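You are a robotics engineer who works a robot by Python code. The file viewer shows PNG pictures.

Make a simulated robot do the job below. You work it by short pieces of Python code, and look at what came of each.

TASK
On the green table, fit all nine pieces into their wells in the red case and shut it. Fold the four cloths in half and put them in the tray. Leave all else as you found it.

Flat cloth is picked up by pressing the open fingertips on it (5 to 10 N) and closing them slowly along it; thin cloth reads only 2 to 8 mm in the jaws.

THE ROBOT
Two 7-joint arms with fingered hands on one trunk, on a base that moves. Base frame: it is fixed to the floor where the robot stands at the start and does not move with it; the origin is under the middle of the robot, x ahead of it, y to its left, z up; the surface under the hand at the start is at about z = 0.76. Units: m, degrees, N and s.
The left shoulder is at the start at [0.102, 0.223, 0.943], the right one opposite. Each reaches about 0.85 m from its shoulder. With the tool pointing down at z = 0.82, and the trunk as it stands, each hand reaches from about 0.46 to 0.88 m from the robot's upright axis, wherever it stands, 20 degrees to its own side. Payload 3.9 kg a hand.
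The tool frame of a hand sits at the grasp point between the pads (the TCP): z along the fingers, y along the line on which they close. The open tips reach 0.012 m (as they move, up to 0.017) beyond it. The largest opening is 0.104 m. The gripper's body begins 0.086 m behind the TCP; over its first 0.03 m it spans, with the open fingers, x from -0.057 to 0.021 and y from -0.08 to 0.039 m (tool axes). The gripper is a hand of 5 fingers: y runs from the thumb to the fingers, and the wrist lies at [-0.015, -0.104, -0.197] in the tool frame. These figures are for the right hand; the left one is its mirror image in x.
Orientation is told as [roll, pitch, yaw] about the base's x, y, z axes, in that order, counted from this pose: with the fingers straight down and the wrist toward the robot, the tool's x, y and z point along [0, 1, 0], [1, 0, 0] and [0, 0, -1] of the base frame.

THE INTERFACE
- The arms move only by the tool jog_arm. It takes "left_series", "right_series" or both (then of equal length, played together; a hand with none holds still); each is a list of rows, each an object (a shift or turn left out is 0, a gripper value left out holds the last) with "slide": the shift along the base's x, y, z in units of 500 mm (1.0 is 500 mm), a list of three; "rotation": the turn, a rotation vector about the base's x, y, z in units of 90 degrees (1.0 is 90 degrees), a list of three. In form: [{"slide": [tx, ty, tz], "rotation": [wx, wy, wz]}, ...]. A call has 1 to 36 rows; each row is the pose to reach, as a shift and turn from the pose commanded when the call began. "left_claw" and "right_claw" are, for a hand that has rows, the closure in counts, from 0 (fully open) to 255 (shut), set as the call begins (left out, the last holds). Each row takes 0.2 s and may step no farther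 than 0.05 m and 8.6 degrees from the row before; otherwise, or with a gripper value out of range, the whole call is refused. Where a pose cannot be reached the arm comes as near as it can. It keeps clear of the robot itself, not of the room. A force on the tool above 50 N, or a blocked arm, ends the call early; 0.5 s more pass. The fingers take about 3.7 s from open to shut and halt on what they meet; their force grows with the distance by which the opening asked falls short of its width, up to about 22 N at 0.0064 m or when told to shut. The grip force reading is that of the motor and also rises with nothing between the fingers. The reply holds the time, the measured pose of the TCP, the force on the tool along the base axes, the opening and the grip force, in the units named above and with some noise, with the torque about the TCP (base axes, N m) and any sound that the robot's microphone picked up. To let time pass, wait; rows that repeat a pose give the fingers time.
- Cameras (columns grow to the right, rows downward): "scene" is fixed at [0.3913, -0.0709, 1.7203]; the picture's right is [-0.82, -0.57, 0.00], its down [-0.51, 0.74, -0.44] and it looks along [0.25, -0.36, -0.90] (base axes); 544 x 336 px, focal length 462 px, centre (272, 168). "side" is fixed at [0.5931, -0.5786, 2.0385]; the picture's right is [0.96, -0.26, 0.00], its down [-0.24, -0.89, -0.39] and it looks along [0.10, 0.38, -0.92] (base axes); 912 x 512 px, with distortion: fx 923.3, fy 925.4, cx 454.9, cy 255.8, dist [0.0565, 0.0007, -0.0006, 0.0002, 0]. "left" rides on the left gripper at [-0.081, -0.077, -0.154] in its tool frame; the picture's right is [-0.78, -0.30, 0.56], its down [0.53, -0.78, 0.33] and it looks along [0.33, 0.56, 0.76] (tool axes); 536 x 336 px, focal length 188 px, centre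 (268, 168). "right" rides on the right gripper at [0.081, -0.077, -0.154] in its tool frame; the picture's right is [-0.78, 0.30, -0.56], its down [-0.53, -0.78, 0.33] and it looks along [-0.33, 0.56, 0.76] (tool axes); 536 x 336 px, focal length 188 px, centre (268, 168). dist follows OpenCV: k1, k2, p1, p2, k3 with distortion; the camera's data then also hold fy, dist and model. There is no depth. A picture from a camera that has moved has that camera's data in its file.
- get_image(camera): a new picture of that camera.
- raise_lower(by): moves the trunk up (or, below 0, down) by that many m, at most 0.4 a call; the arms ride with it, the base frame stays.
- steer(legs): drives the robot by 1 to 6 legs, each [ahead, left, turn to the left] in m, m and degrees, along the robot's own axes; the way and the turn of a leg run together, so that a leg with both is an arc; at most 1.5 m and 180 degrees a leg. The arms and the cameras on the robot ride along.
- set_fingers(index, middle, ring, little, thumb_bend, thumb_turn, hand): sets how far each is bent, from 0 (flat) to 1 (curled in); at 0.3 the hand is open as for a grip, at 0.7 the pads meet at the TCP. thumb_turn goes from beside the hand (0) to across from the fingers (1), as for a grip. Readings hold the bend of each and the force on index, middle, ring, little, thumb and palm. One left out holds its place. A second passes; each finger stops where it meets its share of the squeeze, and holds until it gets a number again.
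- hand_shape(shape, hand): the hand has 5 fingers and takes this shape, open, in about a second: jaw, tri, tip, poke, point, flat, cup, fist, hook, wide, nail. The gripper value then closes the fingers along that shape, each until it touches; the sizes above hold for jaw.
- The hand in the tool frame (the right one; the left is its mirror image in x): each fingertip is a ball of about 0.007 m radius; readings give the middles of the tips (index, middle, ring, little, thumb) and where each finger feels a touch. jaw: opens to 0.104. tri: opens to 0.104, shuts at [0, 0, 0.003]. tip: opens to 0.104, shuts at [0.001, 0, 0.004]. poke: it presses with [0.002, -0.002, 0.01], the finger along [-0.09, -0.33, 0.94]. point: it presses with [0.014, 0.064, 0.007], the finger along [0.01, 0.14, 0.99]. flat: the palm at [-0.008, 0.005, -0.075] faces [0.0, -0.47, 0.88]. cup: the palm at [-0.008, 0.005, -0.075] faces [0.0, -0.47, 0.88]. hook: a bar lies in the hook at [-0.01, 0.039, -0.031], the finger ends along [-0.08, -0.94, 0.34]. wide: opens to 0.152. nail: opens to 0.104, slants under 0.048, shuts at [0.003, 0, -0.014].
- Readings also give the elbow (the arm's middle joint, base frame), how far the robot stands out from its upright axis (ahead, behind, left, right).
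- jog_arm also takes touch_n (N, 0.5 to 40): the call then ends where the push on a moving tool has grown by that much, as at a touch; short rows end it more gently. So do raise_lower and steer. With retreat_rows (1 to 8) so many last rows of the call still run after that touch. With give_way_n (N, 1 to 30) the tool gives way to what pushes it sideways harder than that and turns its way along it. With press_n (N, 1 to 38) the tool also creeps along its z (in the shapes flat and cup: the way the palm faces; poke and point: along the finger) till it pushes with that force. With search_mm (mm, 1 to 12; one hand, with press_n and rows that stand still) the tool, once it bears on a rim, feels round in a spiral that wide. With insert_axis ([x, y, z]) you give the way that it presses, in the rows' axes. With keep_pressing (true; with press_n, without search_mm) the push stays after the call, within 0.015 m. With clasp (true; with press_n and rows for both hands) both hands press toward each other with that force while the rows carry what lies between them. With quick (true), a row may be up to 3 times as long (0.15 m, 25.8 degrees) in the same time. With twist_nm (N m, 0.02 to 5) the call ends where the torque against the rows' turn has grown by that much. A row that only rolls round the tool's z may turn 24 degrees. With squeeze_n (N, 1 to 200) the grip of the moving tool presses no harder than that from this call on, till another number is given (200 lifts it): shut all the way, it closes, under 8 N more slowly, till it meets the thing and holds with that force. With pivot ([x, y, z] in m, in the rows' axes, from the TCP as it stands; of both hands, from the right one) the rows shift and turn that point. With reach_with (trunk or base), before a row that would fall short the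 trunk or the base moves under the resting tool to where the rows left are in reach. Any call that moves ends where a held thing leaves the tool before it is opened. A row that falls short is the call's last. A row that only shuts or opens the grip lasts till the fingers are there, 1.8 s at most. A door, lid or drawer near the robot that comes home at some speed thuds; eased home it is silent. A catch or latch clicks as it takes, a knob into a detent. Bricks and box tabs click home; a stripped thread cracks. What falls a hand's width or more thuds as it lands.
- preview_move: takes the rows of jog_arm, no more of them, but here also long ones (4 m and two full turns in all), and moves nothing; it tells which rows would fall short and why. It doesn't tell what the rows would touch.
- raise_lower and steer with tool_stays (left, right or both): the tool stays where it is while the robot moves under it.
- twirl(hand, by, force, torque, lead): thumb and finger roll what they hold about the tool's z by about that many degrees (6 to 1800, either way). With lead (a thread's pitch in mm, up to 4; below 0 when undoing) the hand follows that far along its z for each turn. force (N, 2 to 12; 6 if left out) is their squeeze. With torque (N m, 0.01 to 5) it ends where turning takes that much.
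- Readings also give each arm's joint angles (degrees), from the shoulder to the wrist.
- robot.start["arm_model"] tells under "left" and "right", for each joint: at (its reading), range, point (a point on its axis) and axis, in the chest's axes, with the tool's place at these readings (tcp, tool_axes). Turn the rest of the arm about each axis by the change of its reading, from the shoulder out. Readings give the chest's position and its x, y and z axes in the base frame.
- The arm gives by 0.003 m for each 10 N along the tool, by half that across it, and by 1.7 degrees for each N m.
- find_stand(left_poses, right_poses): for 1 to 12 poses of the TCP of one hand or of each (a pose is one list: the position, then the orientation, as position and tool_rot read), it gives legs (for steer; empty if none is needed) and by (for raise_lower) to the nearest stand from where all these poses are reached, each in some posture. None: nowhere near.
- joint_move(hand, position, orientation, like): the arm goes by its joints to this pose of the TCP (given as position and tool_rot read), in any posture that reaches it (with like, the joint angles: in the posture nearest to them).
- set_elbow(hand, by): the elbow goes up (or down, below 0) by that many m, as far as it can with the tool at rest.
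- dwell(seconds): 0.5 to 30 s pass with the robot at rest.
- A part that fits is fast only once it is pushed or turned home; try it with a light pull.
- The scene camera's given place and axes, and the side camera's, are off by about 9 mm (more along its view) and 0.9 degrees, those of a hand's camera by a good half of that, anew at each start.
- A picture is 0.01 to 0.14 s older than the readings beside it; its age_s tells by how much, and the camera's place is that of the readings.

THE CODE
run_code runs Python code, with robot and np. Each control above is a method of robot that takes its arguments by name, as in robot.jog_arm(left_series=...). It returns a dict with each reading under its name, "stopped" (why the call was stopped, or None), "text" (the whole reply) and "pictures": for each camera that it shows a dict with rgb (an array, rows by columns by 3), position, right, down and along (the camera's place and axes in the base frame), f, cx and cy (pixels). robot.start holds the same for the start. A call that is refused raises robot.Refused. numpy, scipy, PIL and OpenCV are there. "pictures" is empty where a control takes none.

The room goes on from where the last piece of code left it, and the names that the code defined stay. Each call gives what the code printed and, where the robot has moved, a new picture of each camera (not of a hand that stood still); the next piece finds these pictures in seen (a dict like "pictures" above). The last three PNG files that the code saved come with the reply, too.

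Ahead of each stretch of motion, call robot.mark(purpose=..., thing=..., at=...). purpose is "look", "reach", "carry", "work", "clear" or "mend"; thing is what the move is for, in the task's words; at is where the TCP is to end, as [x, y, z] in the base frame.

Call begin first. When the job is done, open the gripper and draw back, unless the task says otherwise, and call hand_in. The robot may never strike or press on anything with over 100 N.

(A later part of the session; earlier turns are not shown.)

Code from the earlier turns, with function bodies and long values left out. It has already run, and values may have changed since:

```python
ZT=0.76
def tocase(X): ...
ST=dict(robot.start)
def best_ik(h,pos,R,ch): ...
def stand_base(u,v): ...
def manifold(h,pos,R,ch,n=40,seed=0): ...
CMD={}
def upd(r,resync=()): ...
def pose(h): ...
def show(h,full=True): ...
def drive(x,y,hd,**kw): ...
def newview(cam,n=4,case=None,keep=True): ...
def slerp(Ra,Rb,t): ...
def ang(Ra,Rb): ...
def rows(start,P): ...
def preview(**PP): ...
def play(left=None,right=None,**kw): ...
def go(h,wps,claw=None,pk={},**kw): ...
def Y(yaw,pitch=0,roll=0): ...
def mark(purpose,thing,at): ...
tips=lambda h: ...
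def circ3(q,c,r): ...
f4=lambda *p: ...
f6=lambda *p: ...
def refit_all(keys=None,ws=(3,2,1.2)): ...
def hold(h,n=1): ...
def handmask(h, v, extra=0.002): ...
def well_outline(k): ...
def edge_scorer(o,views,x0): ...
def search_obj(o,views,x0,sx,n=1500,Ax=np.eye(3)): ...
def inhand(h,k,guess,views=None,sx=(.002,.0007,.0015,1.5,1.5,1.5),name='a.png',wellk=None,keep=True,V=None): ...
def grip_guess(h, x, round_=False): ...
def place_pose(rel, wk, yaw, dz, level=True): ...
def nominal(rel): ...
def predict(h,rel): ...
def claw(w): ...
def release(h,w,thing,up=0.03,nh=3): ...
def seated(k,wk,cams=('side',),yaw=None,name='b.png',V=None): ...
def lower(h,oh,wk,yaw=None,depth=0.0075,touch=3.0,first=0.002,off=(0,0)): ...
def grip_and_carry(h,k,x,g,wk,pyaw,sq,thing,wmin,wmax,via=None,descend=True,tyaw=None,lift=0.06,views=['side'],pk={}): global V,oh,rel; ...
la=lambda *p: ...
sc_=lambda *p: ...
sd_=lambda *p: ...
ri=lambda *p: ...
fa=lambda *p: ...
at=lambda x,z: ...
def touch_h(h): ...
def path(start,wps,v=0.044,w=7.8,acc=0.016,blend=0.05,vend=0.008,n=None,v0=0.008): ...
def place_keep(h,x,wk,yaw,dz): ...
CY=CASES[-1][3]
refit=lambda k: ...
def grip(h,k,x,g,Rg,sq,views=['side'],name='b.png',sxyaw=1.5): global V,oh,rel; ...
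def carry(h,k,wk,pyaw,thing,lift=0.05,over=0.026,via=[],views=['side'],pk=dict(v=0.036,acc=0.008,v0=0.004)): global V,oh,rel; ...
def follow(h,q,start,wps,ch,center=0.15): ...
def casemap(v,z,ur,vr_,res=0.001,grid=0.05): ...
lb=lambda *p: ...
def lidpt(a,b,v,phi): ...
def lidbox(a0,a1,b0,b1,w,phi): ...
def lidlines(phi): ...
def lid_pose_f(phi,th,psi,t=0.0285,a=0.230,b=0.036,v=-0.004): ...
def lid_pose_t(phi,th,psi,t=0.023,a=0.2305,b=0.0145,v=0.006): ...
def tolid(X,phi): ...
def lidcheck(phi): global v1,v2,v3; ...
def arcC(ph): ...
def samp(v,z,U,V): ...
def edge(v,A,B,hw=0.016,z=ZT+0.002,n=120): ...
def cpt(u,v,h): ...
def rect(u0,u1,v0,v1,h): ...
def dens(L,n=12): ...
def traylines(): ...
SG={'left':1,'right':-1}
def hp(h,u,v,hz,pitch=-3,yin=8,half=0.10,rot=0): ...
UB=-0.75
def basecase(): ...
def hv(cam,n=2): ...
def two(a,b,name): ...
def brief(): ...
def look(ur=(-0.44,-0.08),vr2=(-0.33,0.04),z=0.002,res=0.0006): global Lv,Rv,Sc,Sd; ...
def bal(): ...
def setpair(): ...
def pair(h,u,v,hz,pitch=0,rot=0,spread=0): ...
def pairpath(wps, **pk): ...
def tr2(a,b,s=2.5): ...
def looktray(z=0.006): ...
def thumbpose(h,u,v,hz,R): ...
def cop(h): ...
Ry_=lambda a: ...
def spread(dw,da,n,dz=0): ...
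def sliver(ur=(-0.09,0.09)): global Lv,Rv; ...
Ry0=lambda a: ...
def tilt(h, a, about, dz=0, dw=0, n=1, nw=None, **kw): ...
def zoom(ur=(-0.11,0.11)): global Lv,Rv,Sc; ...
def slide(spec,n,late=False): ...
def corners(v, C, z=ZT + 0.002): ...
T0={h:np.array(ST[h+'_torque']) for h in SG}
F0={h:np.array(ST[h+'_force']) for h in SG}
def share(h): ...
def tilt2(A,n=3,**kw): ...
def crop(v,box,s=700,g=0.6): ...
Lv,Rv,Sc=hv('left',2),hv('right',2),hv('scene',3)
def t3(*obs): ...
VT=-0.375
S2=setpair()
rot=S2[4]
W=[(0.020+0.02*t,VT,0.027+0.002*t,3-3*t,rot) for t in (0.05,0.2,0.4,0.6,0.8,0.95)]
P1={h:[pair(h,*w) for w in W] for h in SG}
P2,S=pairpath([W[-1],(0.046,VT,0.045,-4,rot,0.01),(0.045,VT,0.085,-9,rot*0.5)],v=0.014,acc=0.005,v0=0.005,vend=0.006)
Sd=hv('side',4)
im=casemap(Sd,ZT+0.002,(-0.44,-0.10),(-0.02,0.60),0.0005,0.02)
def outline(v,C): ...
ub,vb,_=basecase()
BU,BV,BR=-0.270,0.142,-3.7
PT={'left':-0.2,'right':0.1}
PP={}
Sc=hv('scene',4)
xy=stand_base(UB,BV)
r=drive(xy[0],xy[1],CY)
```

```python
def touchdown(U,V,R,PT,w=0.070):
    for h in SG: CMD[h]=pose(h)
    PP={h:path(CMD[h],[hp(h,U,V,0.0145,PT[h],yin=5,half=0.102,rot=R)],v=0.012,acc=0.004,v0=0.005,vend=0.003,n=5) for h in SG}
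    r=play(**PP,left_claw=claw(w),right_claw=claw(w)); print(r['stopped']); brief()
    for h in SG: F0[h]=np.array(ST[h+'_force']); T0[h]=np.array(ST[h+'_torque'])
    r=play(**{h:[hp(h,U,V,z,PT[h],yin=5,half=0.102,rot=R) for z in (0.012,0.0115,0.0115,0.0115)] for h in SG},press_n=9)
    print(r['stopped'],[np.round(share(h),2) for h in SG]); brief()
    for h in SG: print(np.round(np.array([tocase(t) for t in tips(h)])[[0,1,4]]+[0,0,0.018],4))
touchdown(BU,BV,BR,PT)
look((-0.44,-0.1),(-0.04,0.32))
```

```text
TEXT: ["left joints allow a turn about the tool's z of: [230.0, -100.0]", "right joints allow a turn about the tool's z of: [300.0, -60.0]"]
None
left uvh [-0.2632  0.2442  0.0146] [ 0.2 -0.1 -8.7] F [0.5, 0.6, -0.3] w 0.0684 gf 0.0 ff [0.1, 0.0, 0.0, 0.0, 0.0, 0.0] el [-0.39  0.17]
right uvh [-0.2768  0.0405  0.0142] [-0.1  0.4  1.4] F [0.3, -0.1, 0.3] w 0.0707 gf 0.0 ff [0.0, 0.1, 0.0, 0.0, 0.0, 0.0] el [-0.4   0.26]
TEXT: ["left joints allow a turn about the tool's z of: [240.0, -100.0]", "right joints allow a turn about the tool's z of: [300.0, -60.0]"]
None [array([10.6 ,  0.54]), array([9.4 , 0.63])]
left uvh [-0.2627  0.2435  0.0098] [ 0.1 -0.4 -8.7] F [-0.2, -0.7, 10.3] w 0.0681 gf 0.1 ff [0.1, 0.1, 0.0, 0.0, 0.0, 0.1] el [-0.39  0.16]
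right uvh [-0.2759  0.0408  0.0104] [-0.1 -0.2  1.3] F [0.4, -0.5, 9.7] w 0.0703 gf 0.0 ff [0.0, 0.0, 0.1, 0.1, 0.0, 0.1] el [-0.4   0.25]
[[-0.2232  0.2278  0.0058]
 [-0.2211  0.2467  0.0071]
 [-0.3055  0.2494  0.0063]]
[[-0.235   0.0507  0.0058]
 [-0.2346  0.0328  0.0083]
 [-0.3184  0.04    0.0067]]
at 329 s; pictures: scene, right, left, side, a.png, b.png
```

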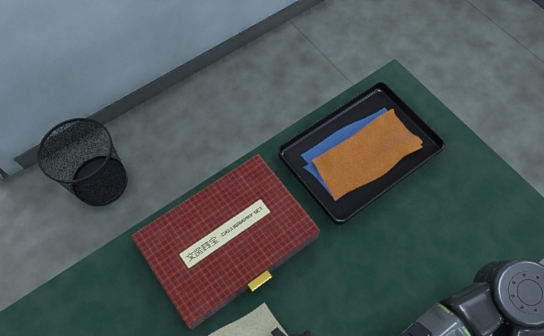

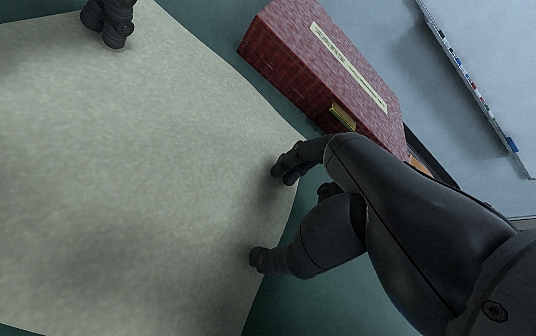

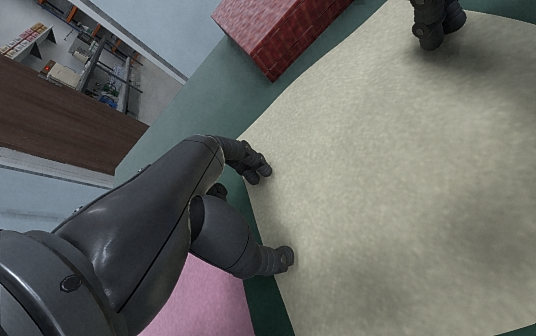

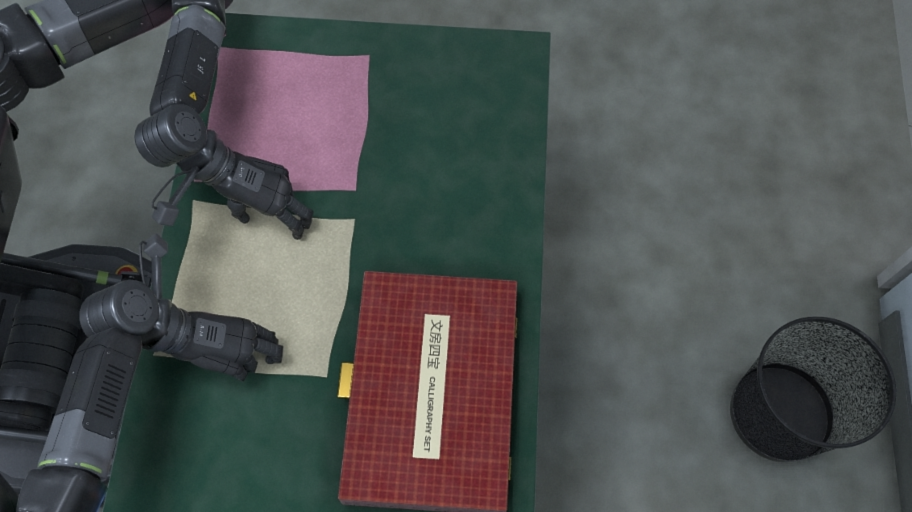

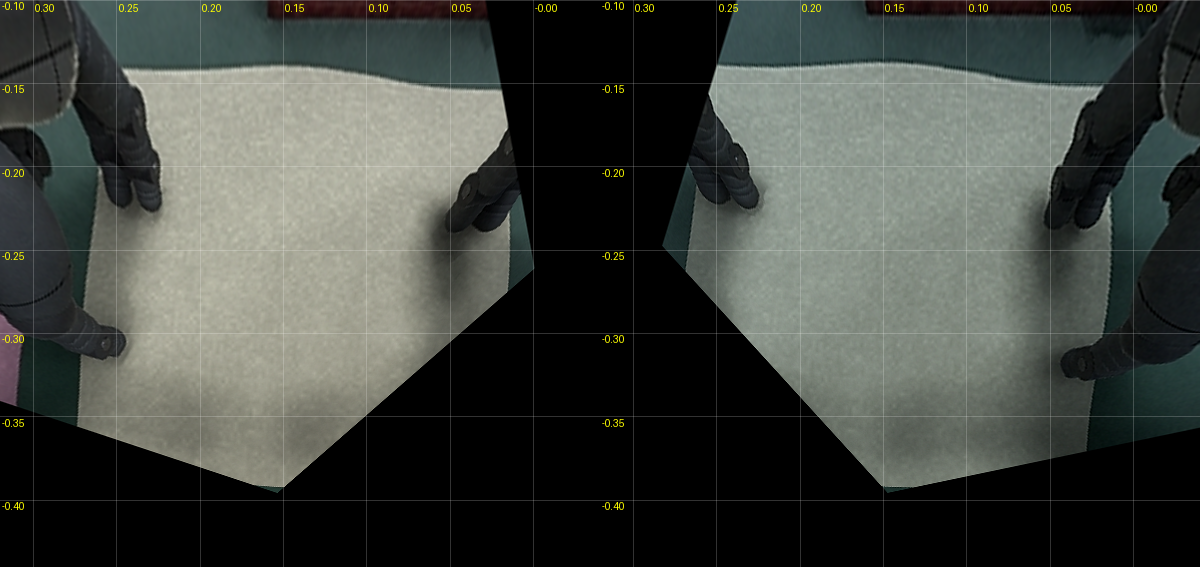

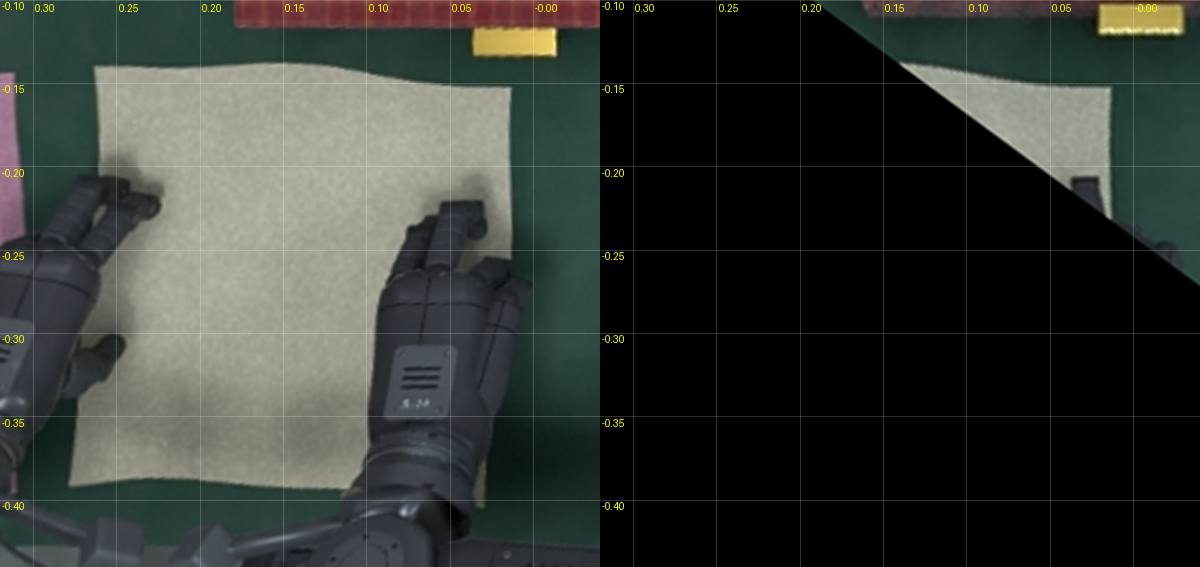

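```python
mark('work','beige cloth',pose('left')[0])
t0=ST['clock']
r=play(left=hold('left',3),right=hold('right',3),left_claw=255,right_claw=255,press_n=9)
print(r['stopped'],ST['clock']-t0); brief()
for h in SG: print(np.round(np.array([tocase(t) for t in tips(h)])[[0,1,4]]+[0,0,0.018],4))
def pinchlook(vr):
    global Lv,Rv,Sd
    Lv,Rv,Sd=hv('left',2),hv('right',2),hv('side',2)
    two(casemap(Lv,ZT+0.002,(-0.41,-0.12),vr,0.0005,0.02),casemap(Rv,ZT+0.002,(-0.41,-0.12),vr,0.0005,0.02),'a.png')
    casemap(Sd,ZT+0.002,(-0.41,-0.12),vr,0.0005,0.02).save('b.png')
    two(crop(Rv,(10,0,140,130),600),crop(Lv,(406,0,536,130),600),'c.png')
pinchlook((-0.02,0.30))
```

```text
TEXT: ["left joints allow a turn about the tool's z of: [240.0, -100.0]", "right joints allow a turn about the tool's z of: [300.0, -60.0]"]
None 4.899999999999977
left uvh [-0.262   0.2442  0.0082] [-0.2 -0.9 -8.5] F [3.0, 2.0, 7.2] w 0.0081 gf 22.1 ff [0.0, 0.0, 0.0, 0.0, 0.1, 0.0] el [-0.39  0.16]
right uvh [-0.2755  0.0401  0.0111] [-0.  -0.3  1.3] F [0.7, -3.0, 10.2] w 0.0078 gf 22.1 ff [0.0, 0.1, 0.0, 0.0, 0.0, 0.0] el [-0.4   0.25]
[[-0.2511  0.2353  0.0063]
 [-0.2713  0.2555  0.0096]
 [-0.2622  0.2392  0.0117]]
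[[-0.2673  0.0491  0.0068]
 [-0.2614  0.0308  0.0108]
 [-0.274   0.0381  0.0121]]
at 335 s; pictures: scene, right, left, side, a.png, b.png, c.png
```

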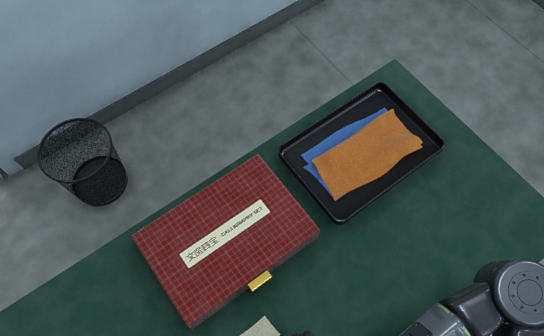

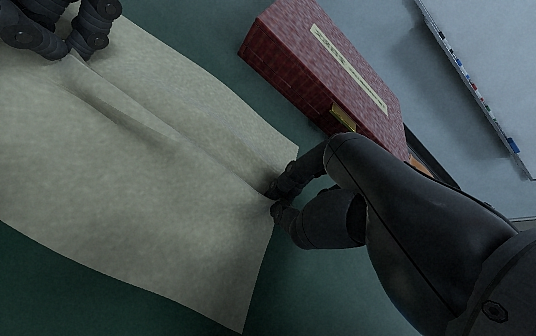

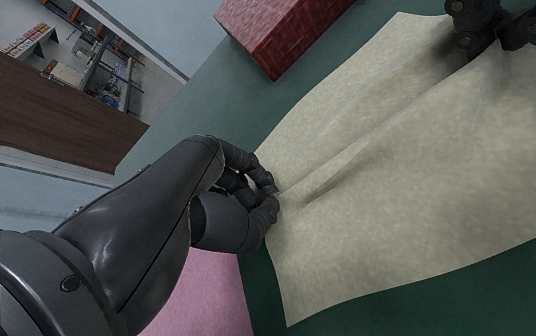

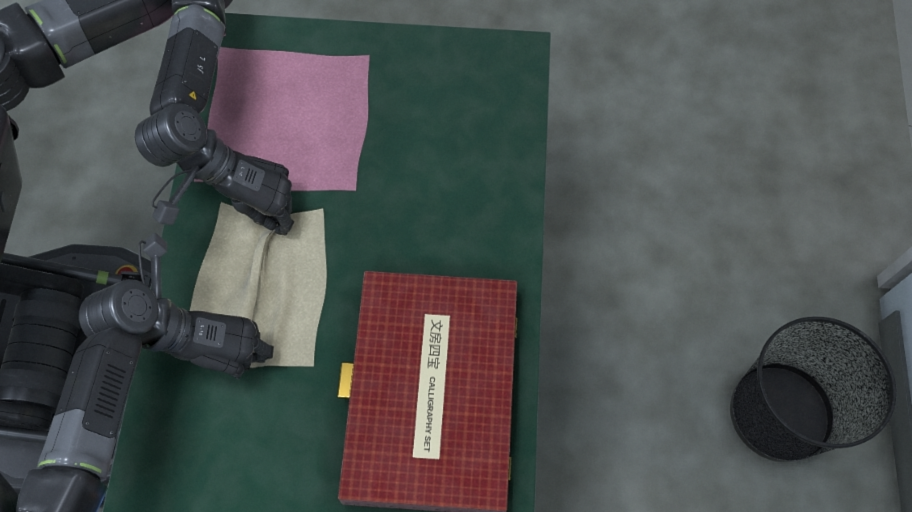

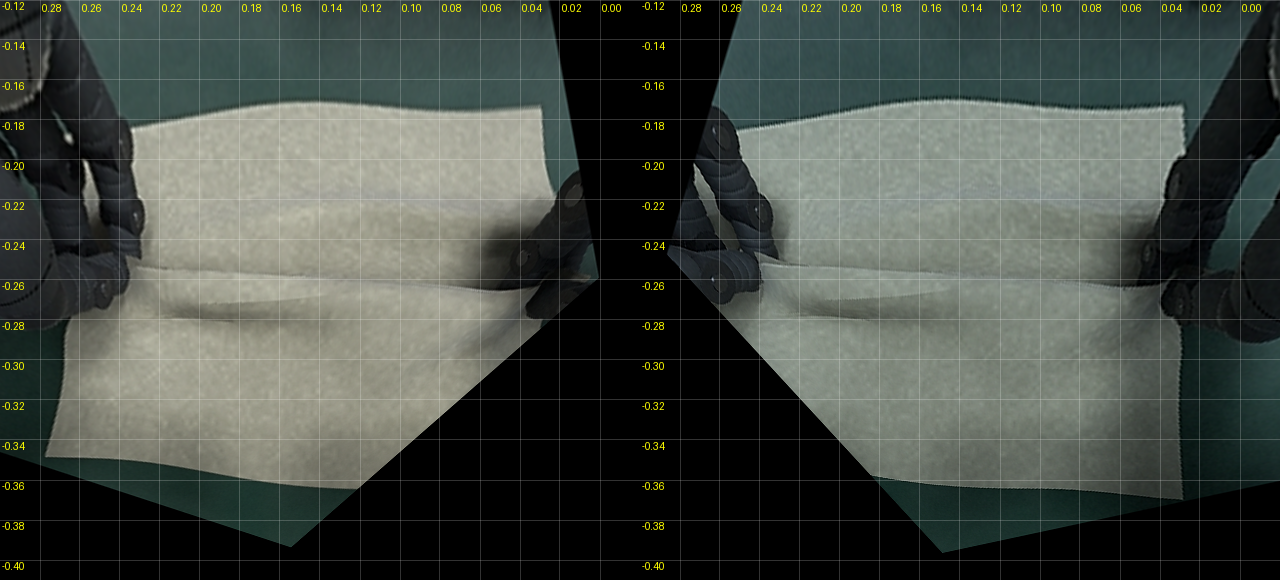

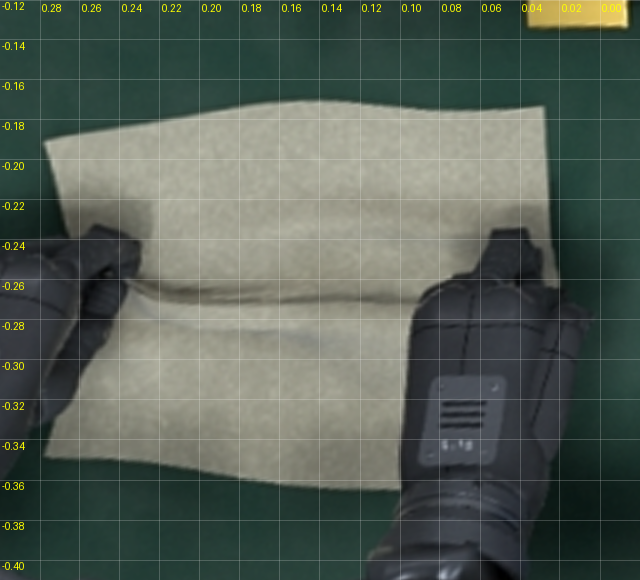

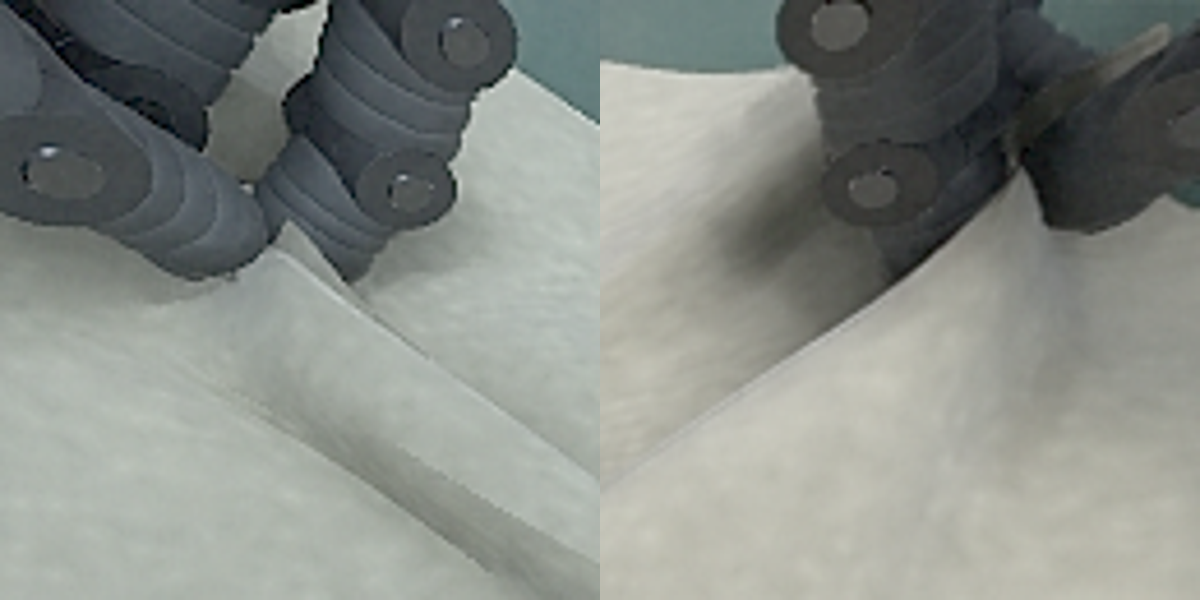

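```python
Lv,Rv,Sd=hv('left',4),hv('right',4),hv('side',3)
two(crop(Lv,(215,140,335,260),700,0.6),crop(Rv,(20,0,140,120),700,0.7),'a.png')
two(crop(Sd,(210,180,330,280),800,0.7),crop(Rv,(215,140,335,260),660,0.5),'b.png')
print(ST['left_fingertips'],ST['left_bend'])
```

```text
[[-0.0072, 0.0121, 0.0021], [0.0098, -0.0108, -0.0016], [0.0249, -0.0066, -0.0628], [0.0351, -0.007, -0.0688], [-0.005, 0.0006, -0.0035]] [0.68, 0.76, 1.0, 1.0, 0.67, 1.0]
at 335 s; pictures: a.png, b.png
```

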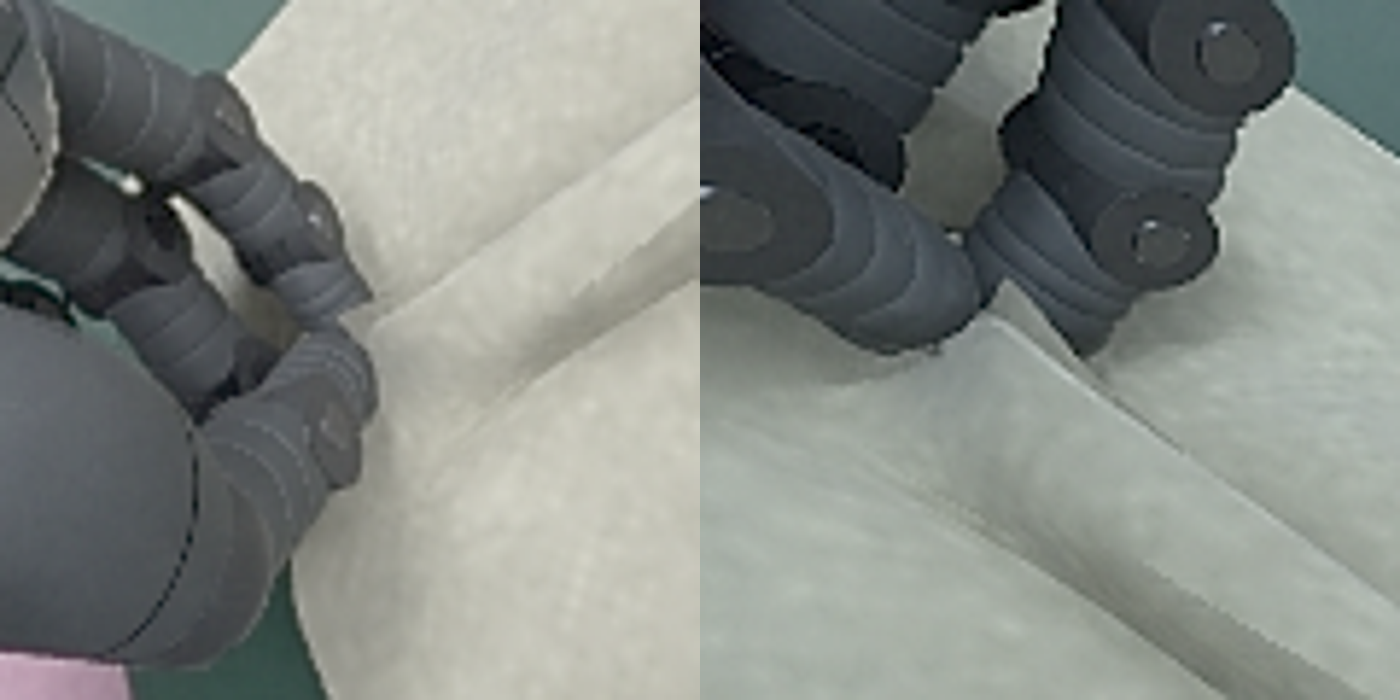

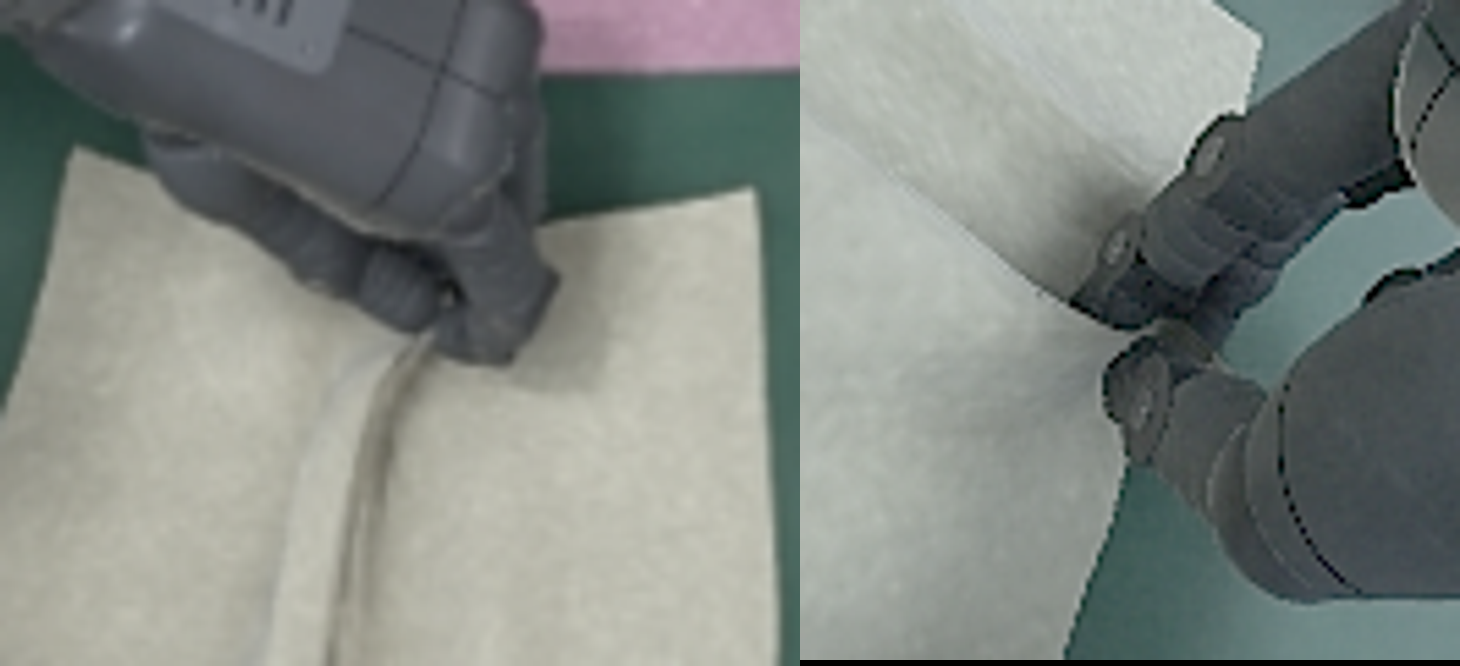

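```python
for h in SG: CMD[h]=pose(h)
S0=setpair()
PP,S=pairpath([S0,(S0[0],S0[1],0.10,0,S0[4]*0.7),(S0[0]+0.005,S0[1],0.15,0,0)],v=0.022,acc=0.005,v0=0.003)
print(np.round(S,3)[:,2])
mark('work','beige cloth',PP['left'][-1][0])
r=play(**{h:PP[h][:4] for h in SG}); print(r['stopped']); brief()
Lv,Rv,Sd=hv('left',2),hv('right',2),hv('side',2)
two(crop(Lv,(200,0,536,336),672,0.7),crop(Rv,(0,0,336,336),672,0.7),'c.png')
two(crop(Lv,(215,140,335,260),700,0.6),crop(Rv,(20,0,140,120),700,0.7),'a.png')
```

```text
pair at [-0.2654  0.1407  0.0101] rot -2.1 span 0.2034
[0.015 0.024 0.038 0.056 0.076 0.096 0.114 0.129 0.141 0.15 ]
TEXT: ["left joints allow a turn about the tool's z of: [230.0, -130.0]", "right joints allow a turn about the tool's z of: [300.0, -60.0]"]
None
left uvh [-0.2642  0.2438  0.0485] [-0.  -0.3 -8.2] F [0.6, 0.3, -0.5] w 0.0052 gf 22.0 ff [0.0, 0.1, 0.1, 0.1, 0.0, 0.0] el [-0.39  0.18]
right uvh [-0.2755  0.0404  0.0511] [-0.1  0.2  1.4] F [0.1, 0.3, 0.2] w 0.0052 gf 22.2 ff [0.0, 0.0, 0.0, 0.1, 0.0, 0.1] el [-0.41  0.27]
at 337 s; pictures: scene, right, left, side, c.png, a.png
```

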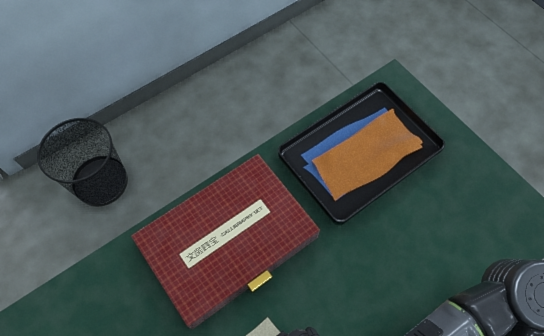

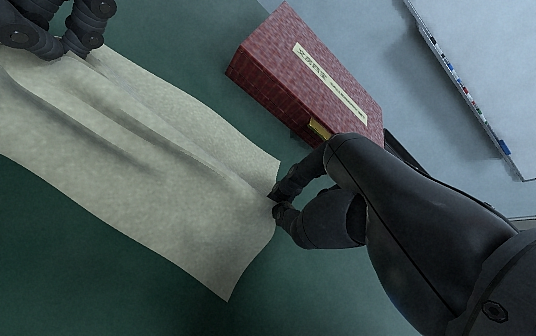

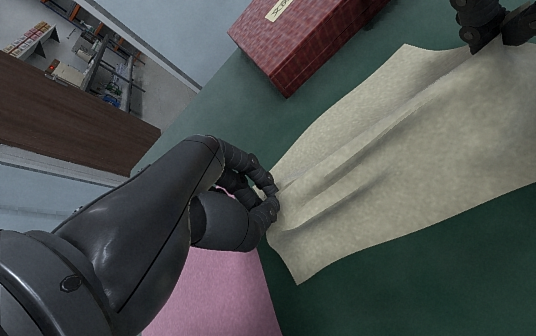

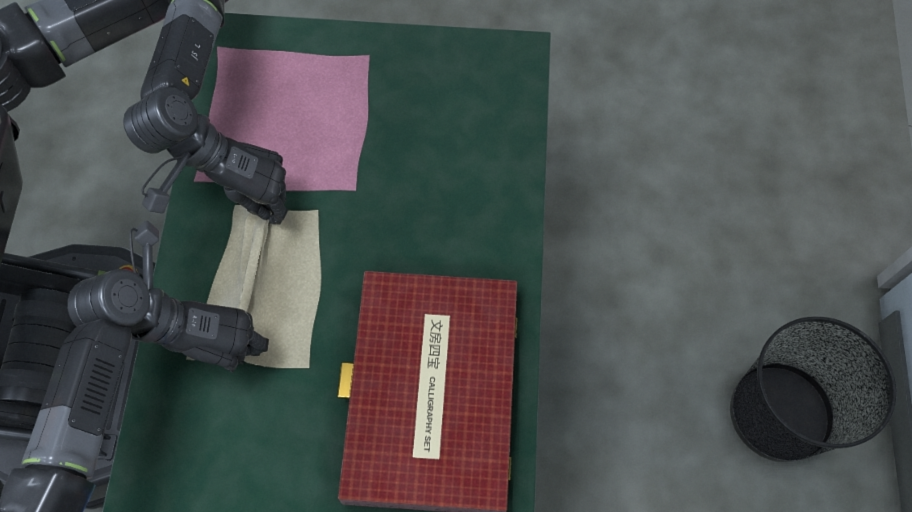

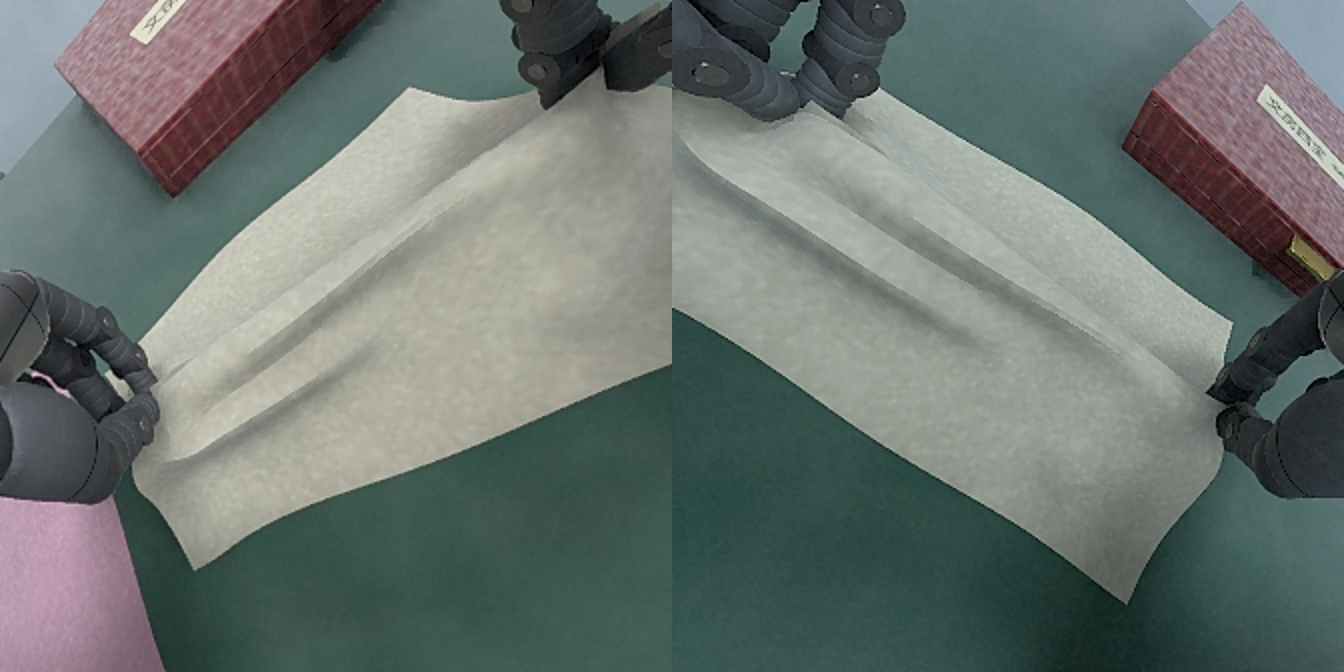

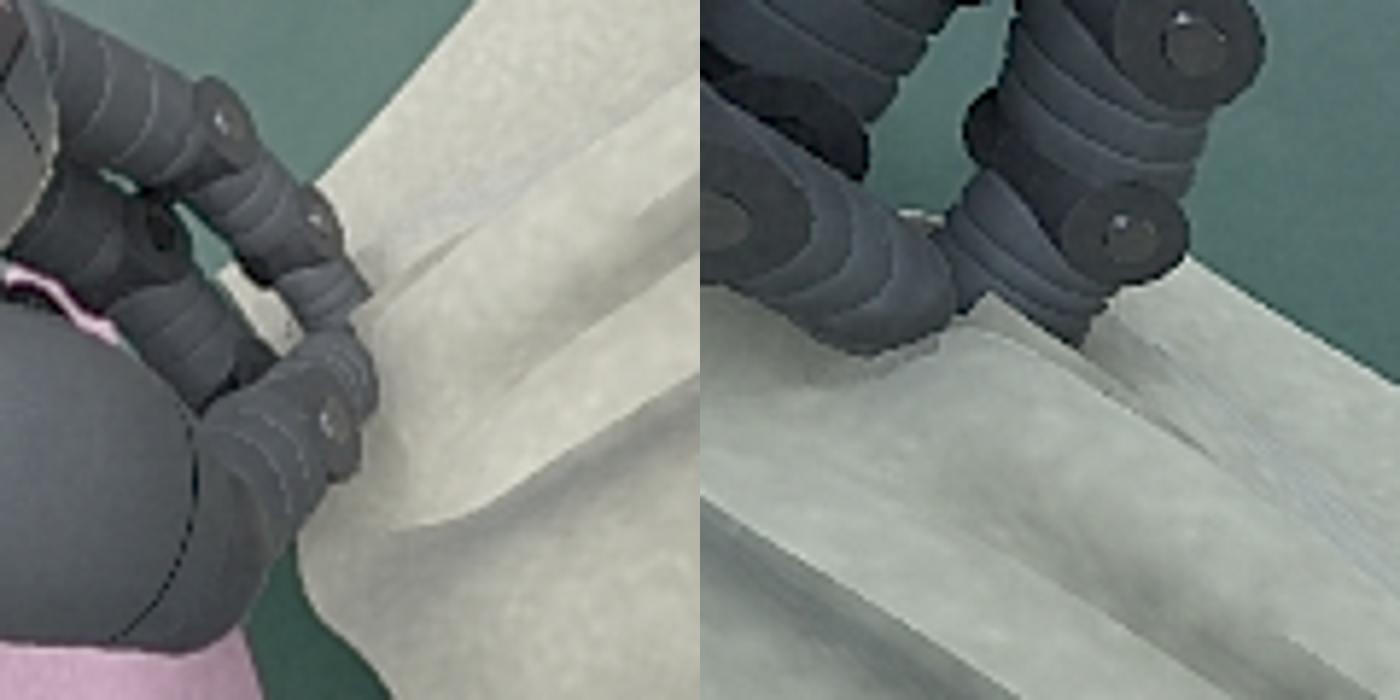

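```python
r=play(**{h:PP[h][4:] for h in SG}); print(r['stopped']); brief()
Lv,Rv,Sd=hv('left',2),hv('right',2),hv('side',2)
two(crop(Lv,(200,0,536,336),672,0.7),crop(Rv,(0,0,336,336),672,0.7),'c.png')
crop(Sd,(160,150,360,380),800,0.7).save('a.png')
```

```text
TEXT: ["left joints allow a turn about the tool's z of: [220.0, -140.0]", "right joints allow a turn about the tool's z of: [270.0, -50.0]"]
None
left uvh [-0.2624  0.2436  0.1426] [-0.1 -0.2 -6.7] F [0.4, 0.2, -0.6] w 0.0052 gf 21.9 ff [0.0, 0.1, 0.0, 0.0, 0.1, 0.0] el [-0.38  0.23]
right uvh [-0.2676  0.0402  0.1454] [0.1 0.4 3.1] F [-0.1, 0.4, 0.0] w 0.0052 gf 22.2 ff [0.0, 0.0, 0.0, 0.0, 0.1, 0.1] el [-0.43  0.31]
at 340 s; pictures: scene, right, left, side, c.png, a.png
```

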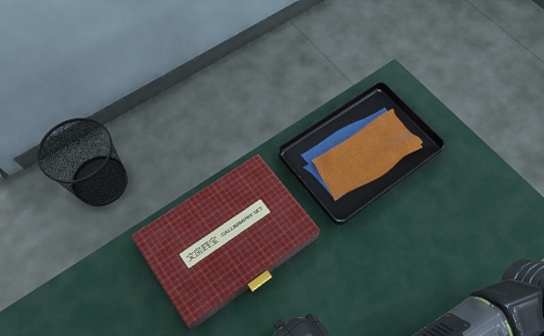

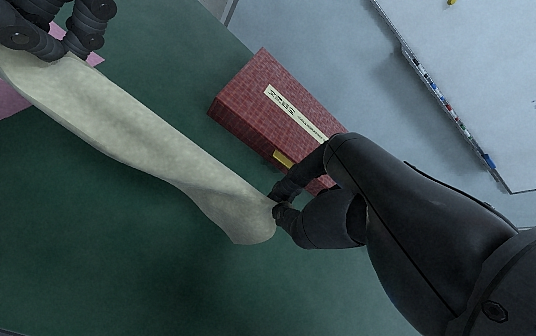

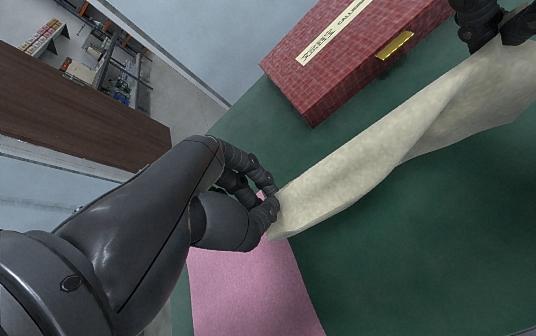

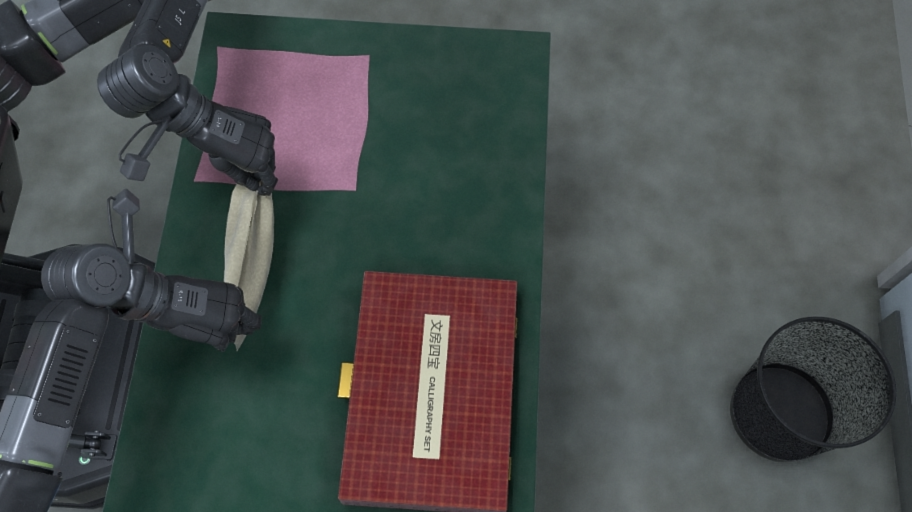

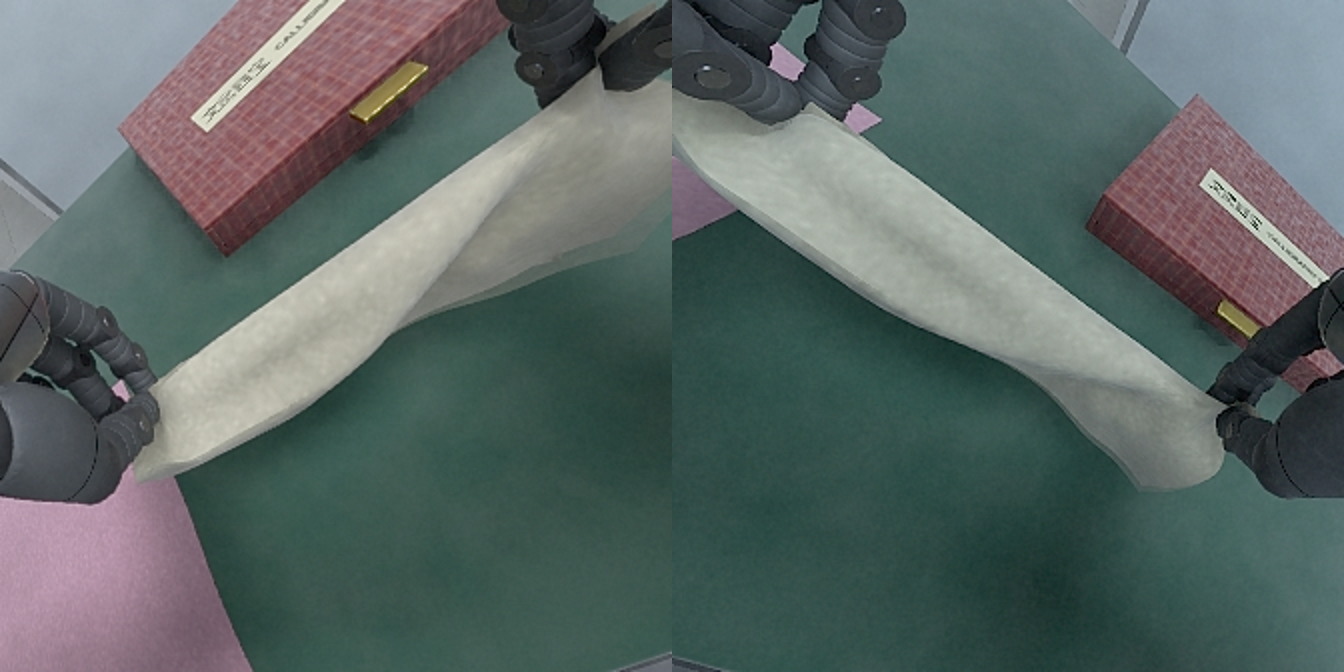

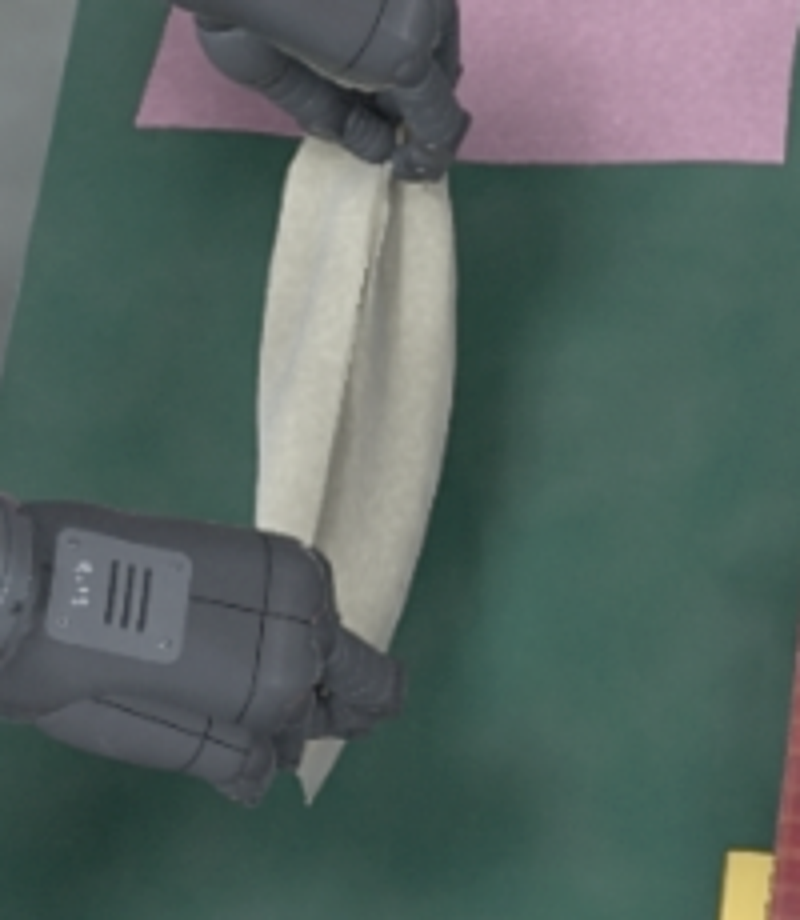

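```python
mark('carry','beige cloth',cpt(0.02,-0.275,0.035))
xy=stand_base(UB,-0.378); r=drive(xy[0],xy[1],CY); print(r['stopped'],basecase()); brief()
S1=setpair()
Lv,Rv,Sc=hv('left',2),hv('right',2),hv('scene',4)
two(crop(Lv,(200,0,536,336),672,0.7),crop(Rv,(0,0,336,336),672,0.7),'c.png')
two(crop(Sc,(364,130,544,310),700,0.7),casemap(Sc,ZT+0.008,(-0.15,0.15),(-0.56,-0.18),0.0005,0.02),'a.png')
```

```text
None (np.float64(-0.7510601947485329), np.float64(-0.37047984274635387), np.float64(-0.2888462207688356))
left uvh [-0.26   -0.2777  0.1425] [-0.1 -0.3 -6.8] F [0.9, 0.4, -0.4] w 0.0052 gf 21.7 ff [0.1, 0.1, 0.1, 0.0, 0.0, 0.0] el [-0.38  0.23]
right uvh [-0.266  -0.4808  0.145 ] [-0.1  0.2  3.2] F [0.2, 0.2, 0.3] w 0.0052 gf 21.2 ff [0.0, 0.0, 0.0, 0.0, 0.0, 0.0] el [-0.43  0.31]
pair at [-0.2595 -0.3825  0.1434] rot -0.1 span 0.2059
at 344 s; pictures: scene, right, left, side, c.png, a.png
```

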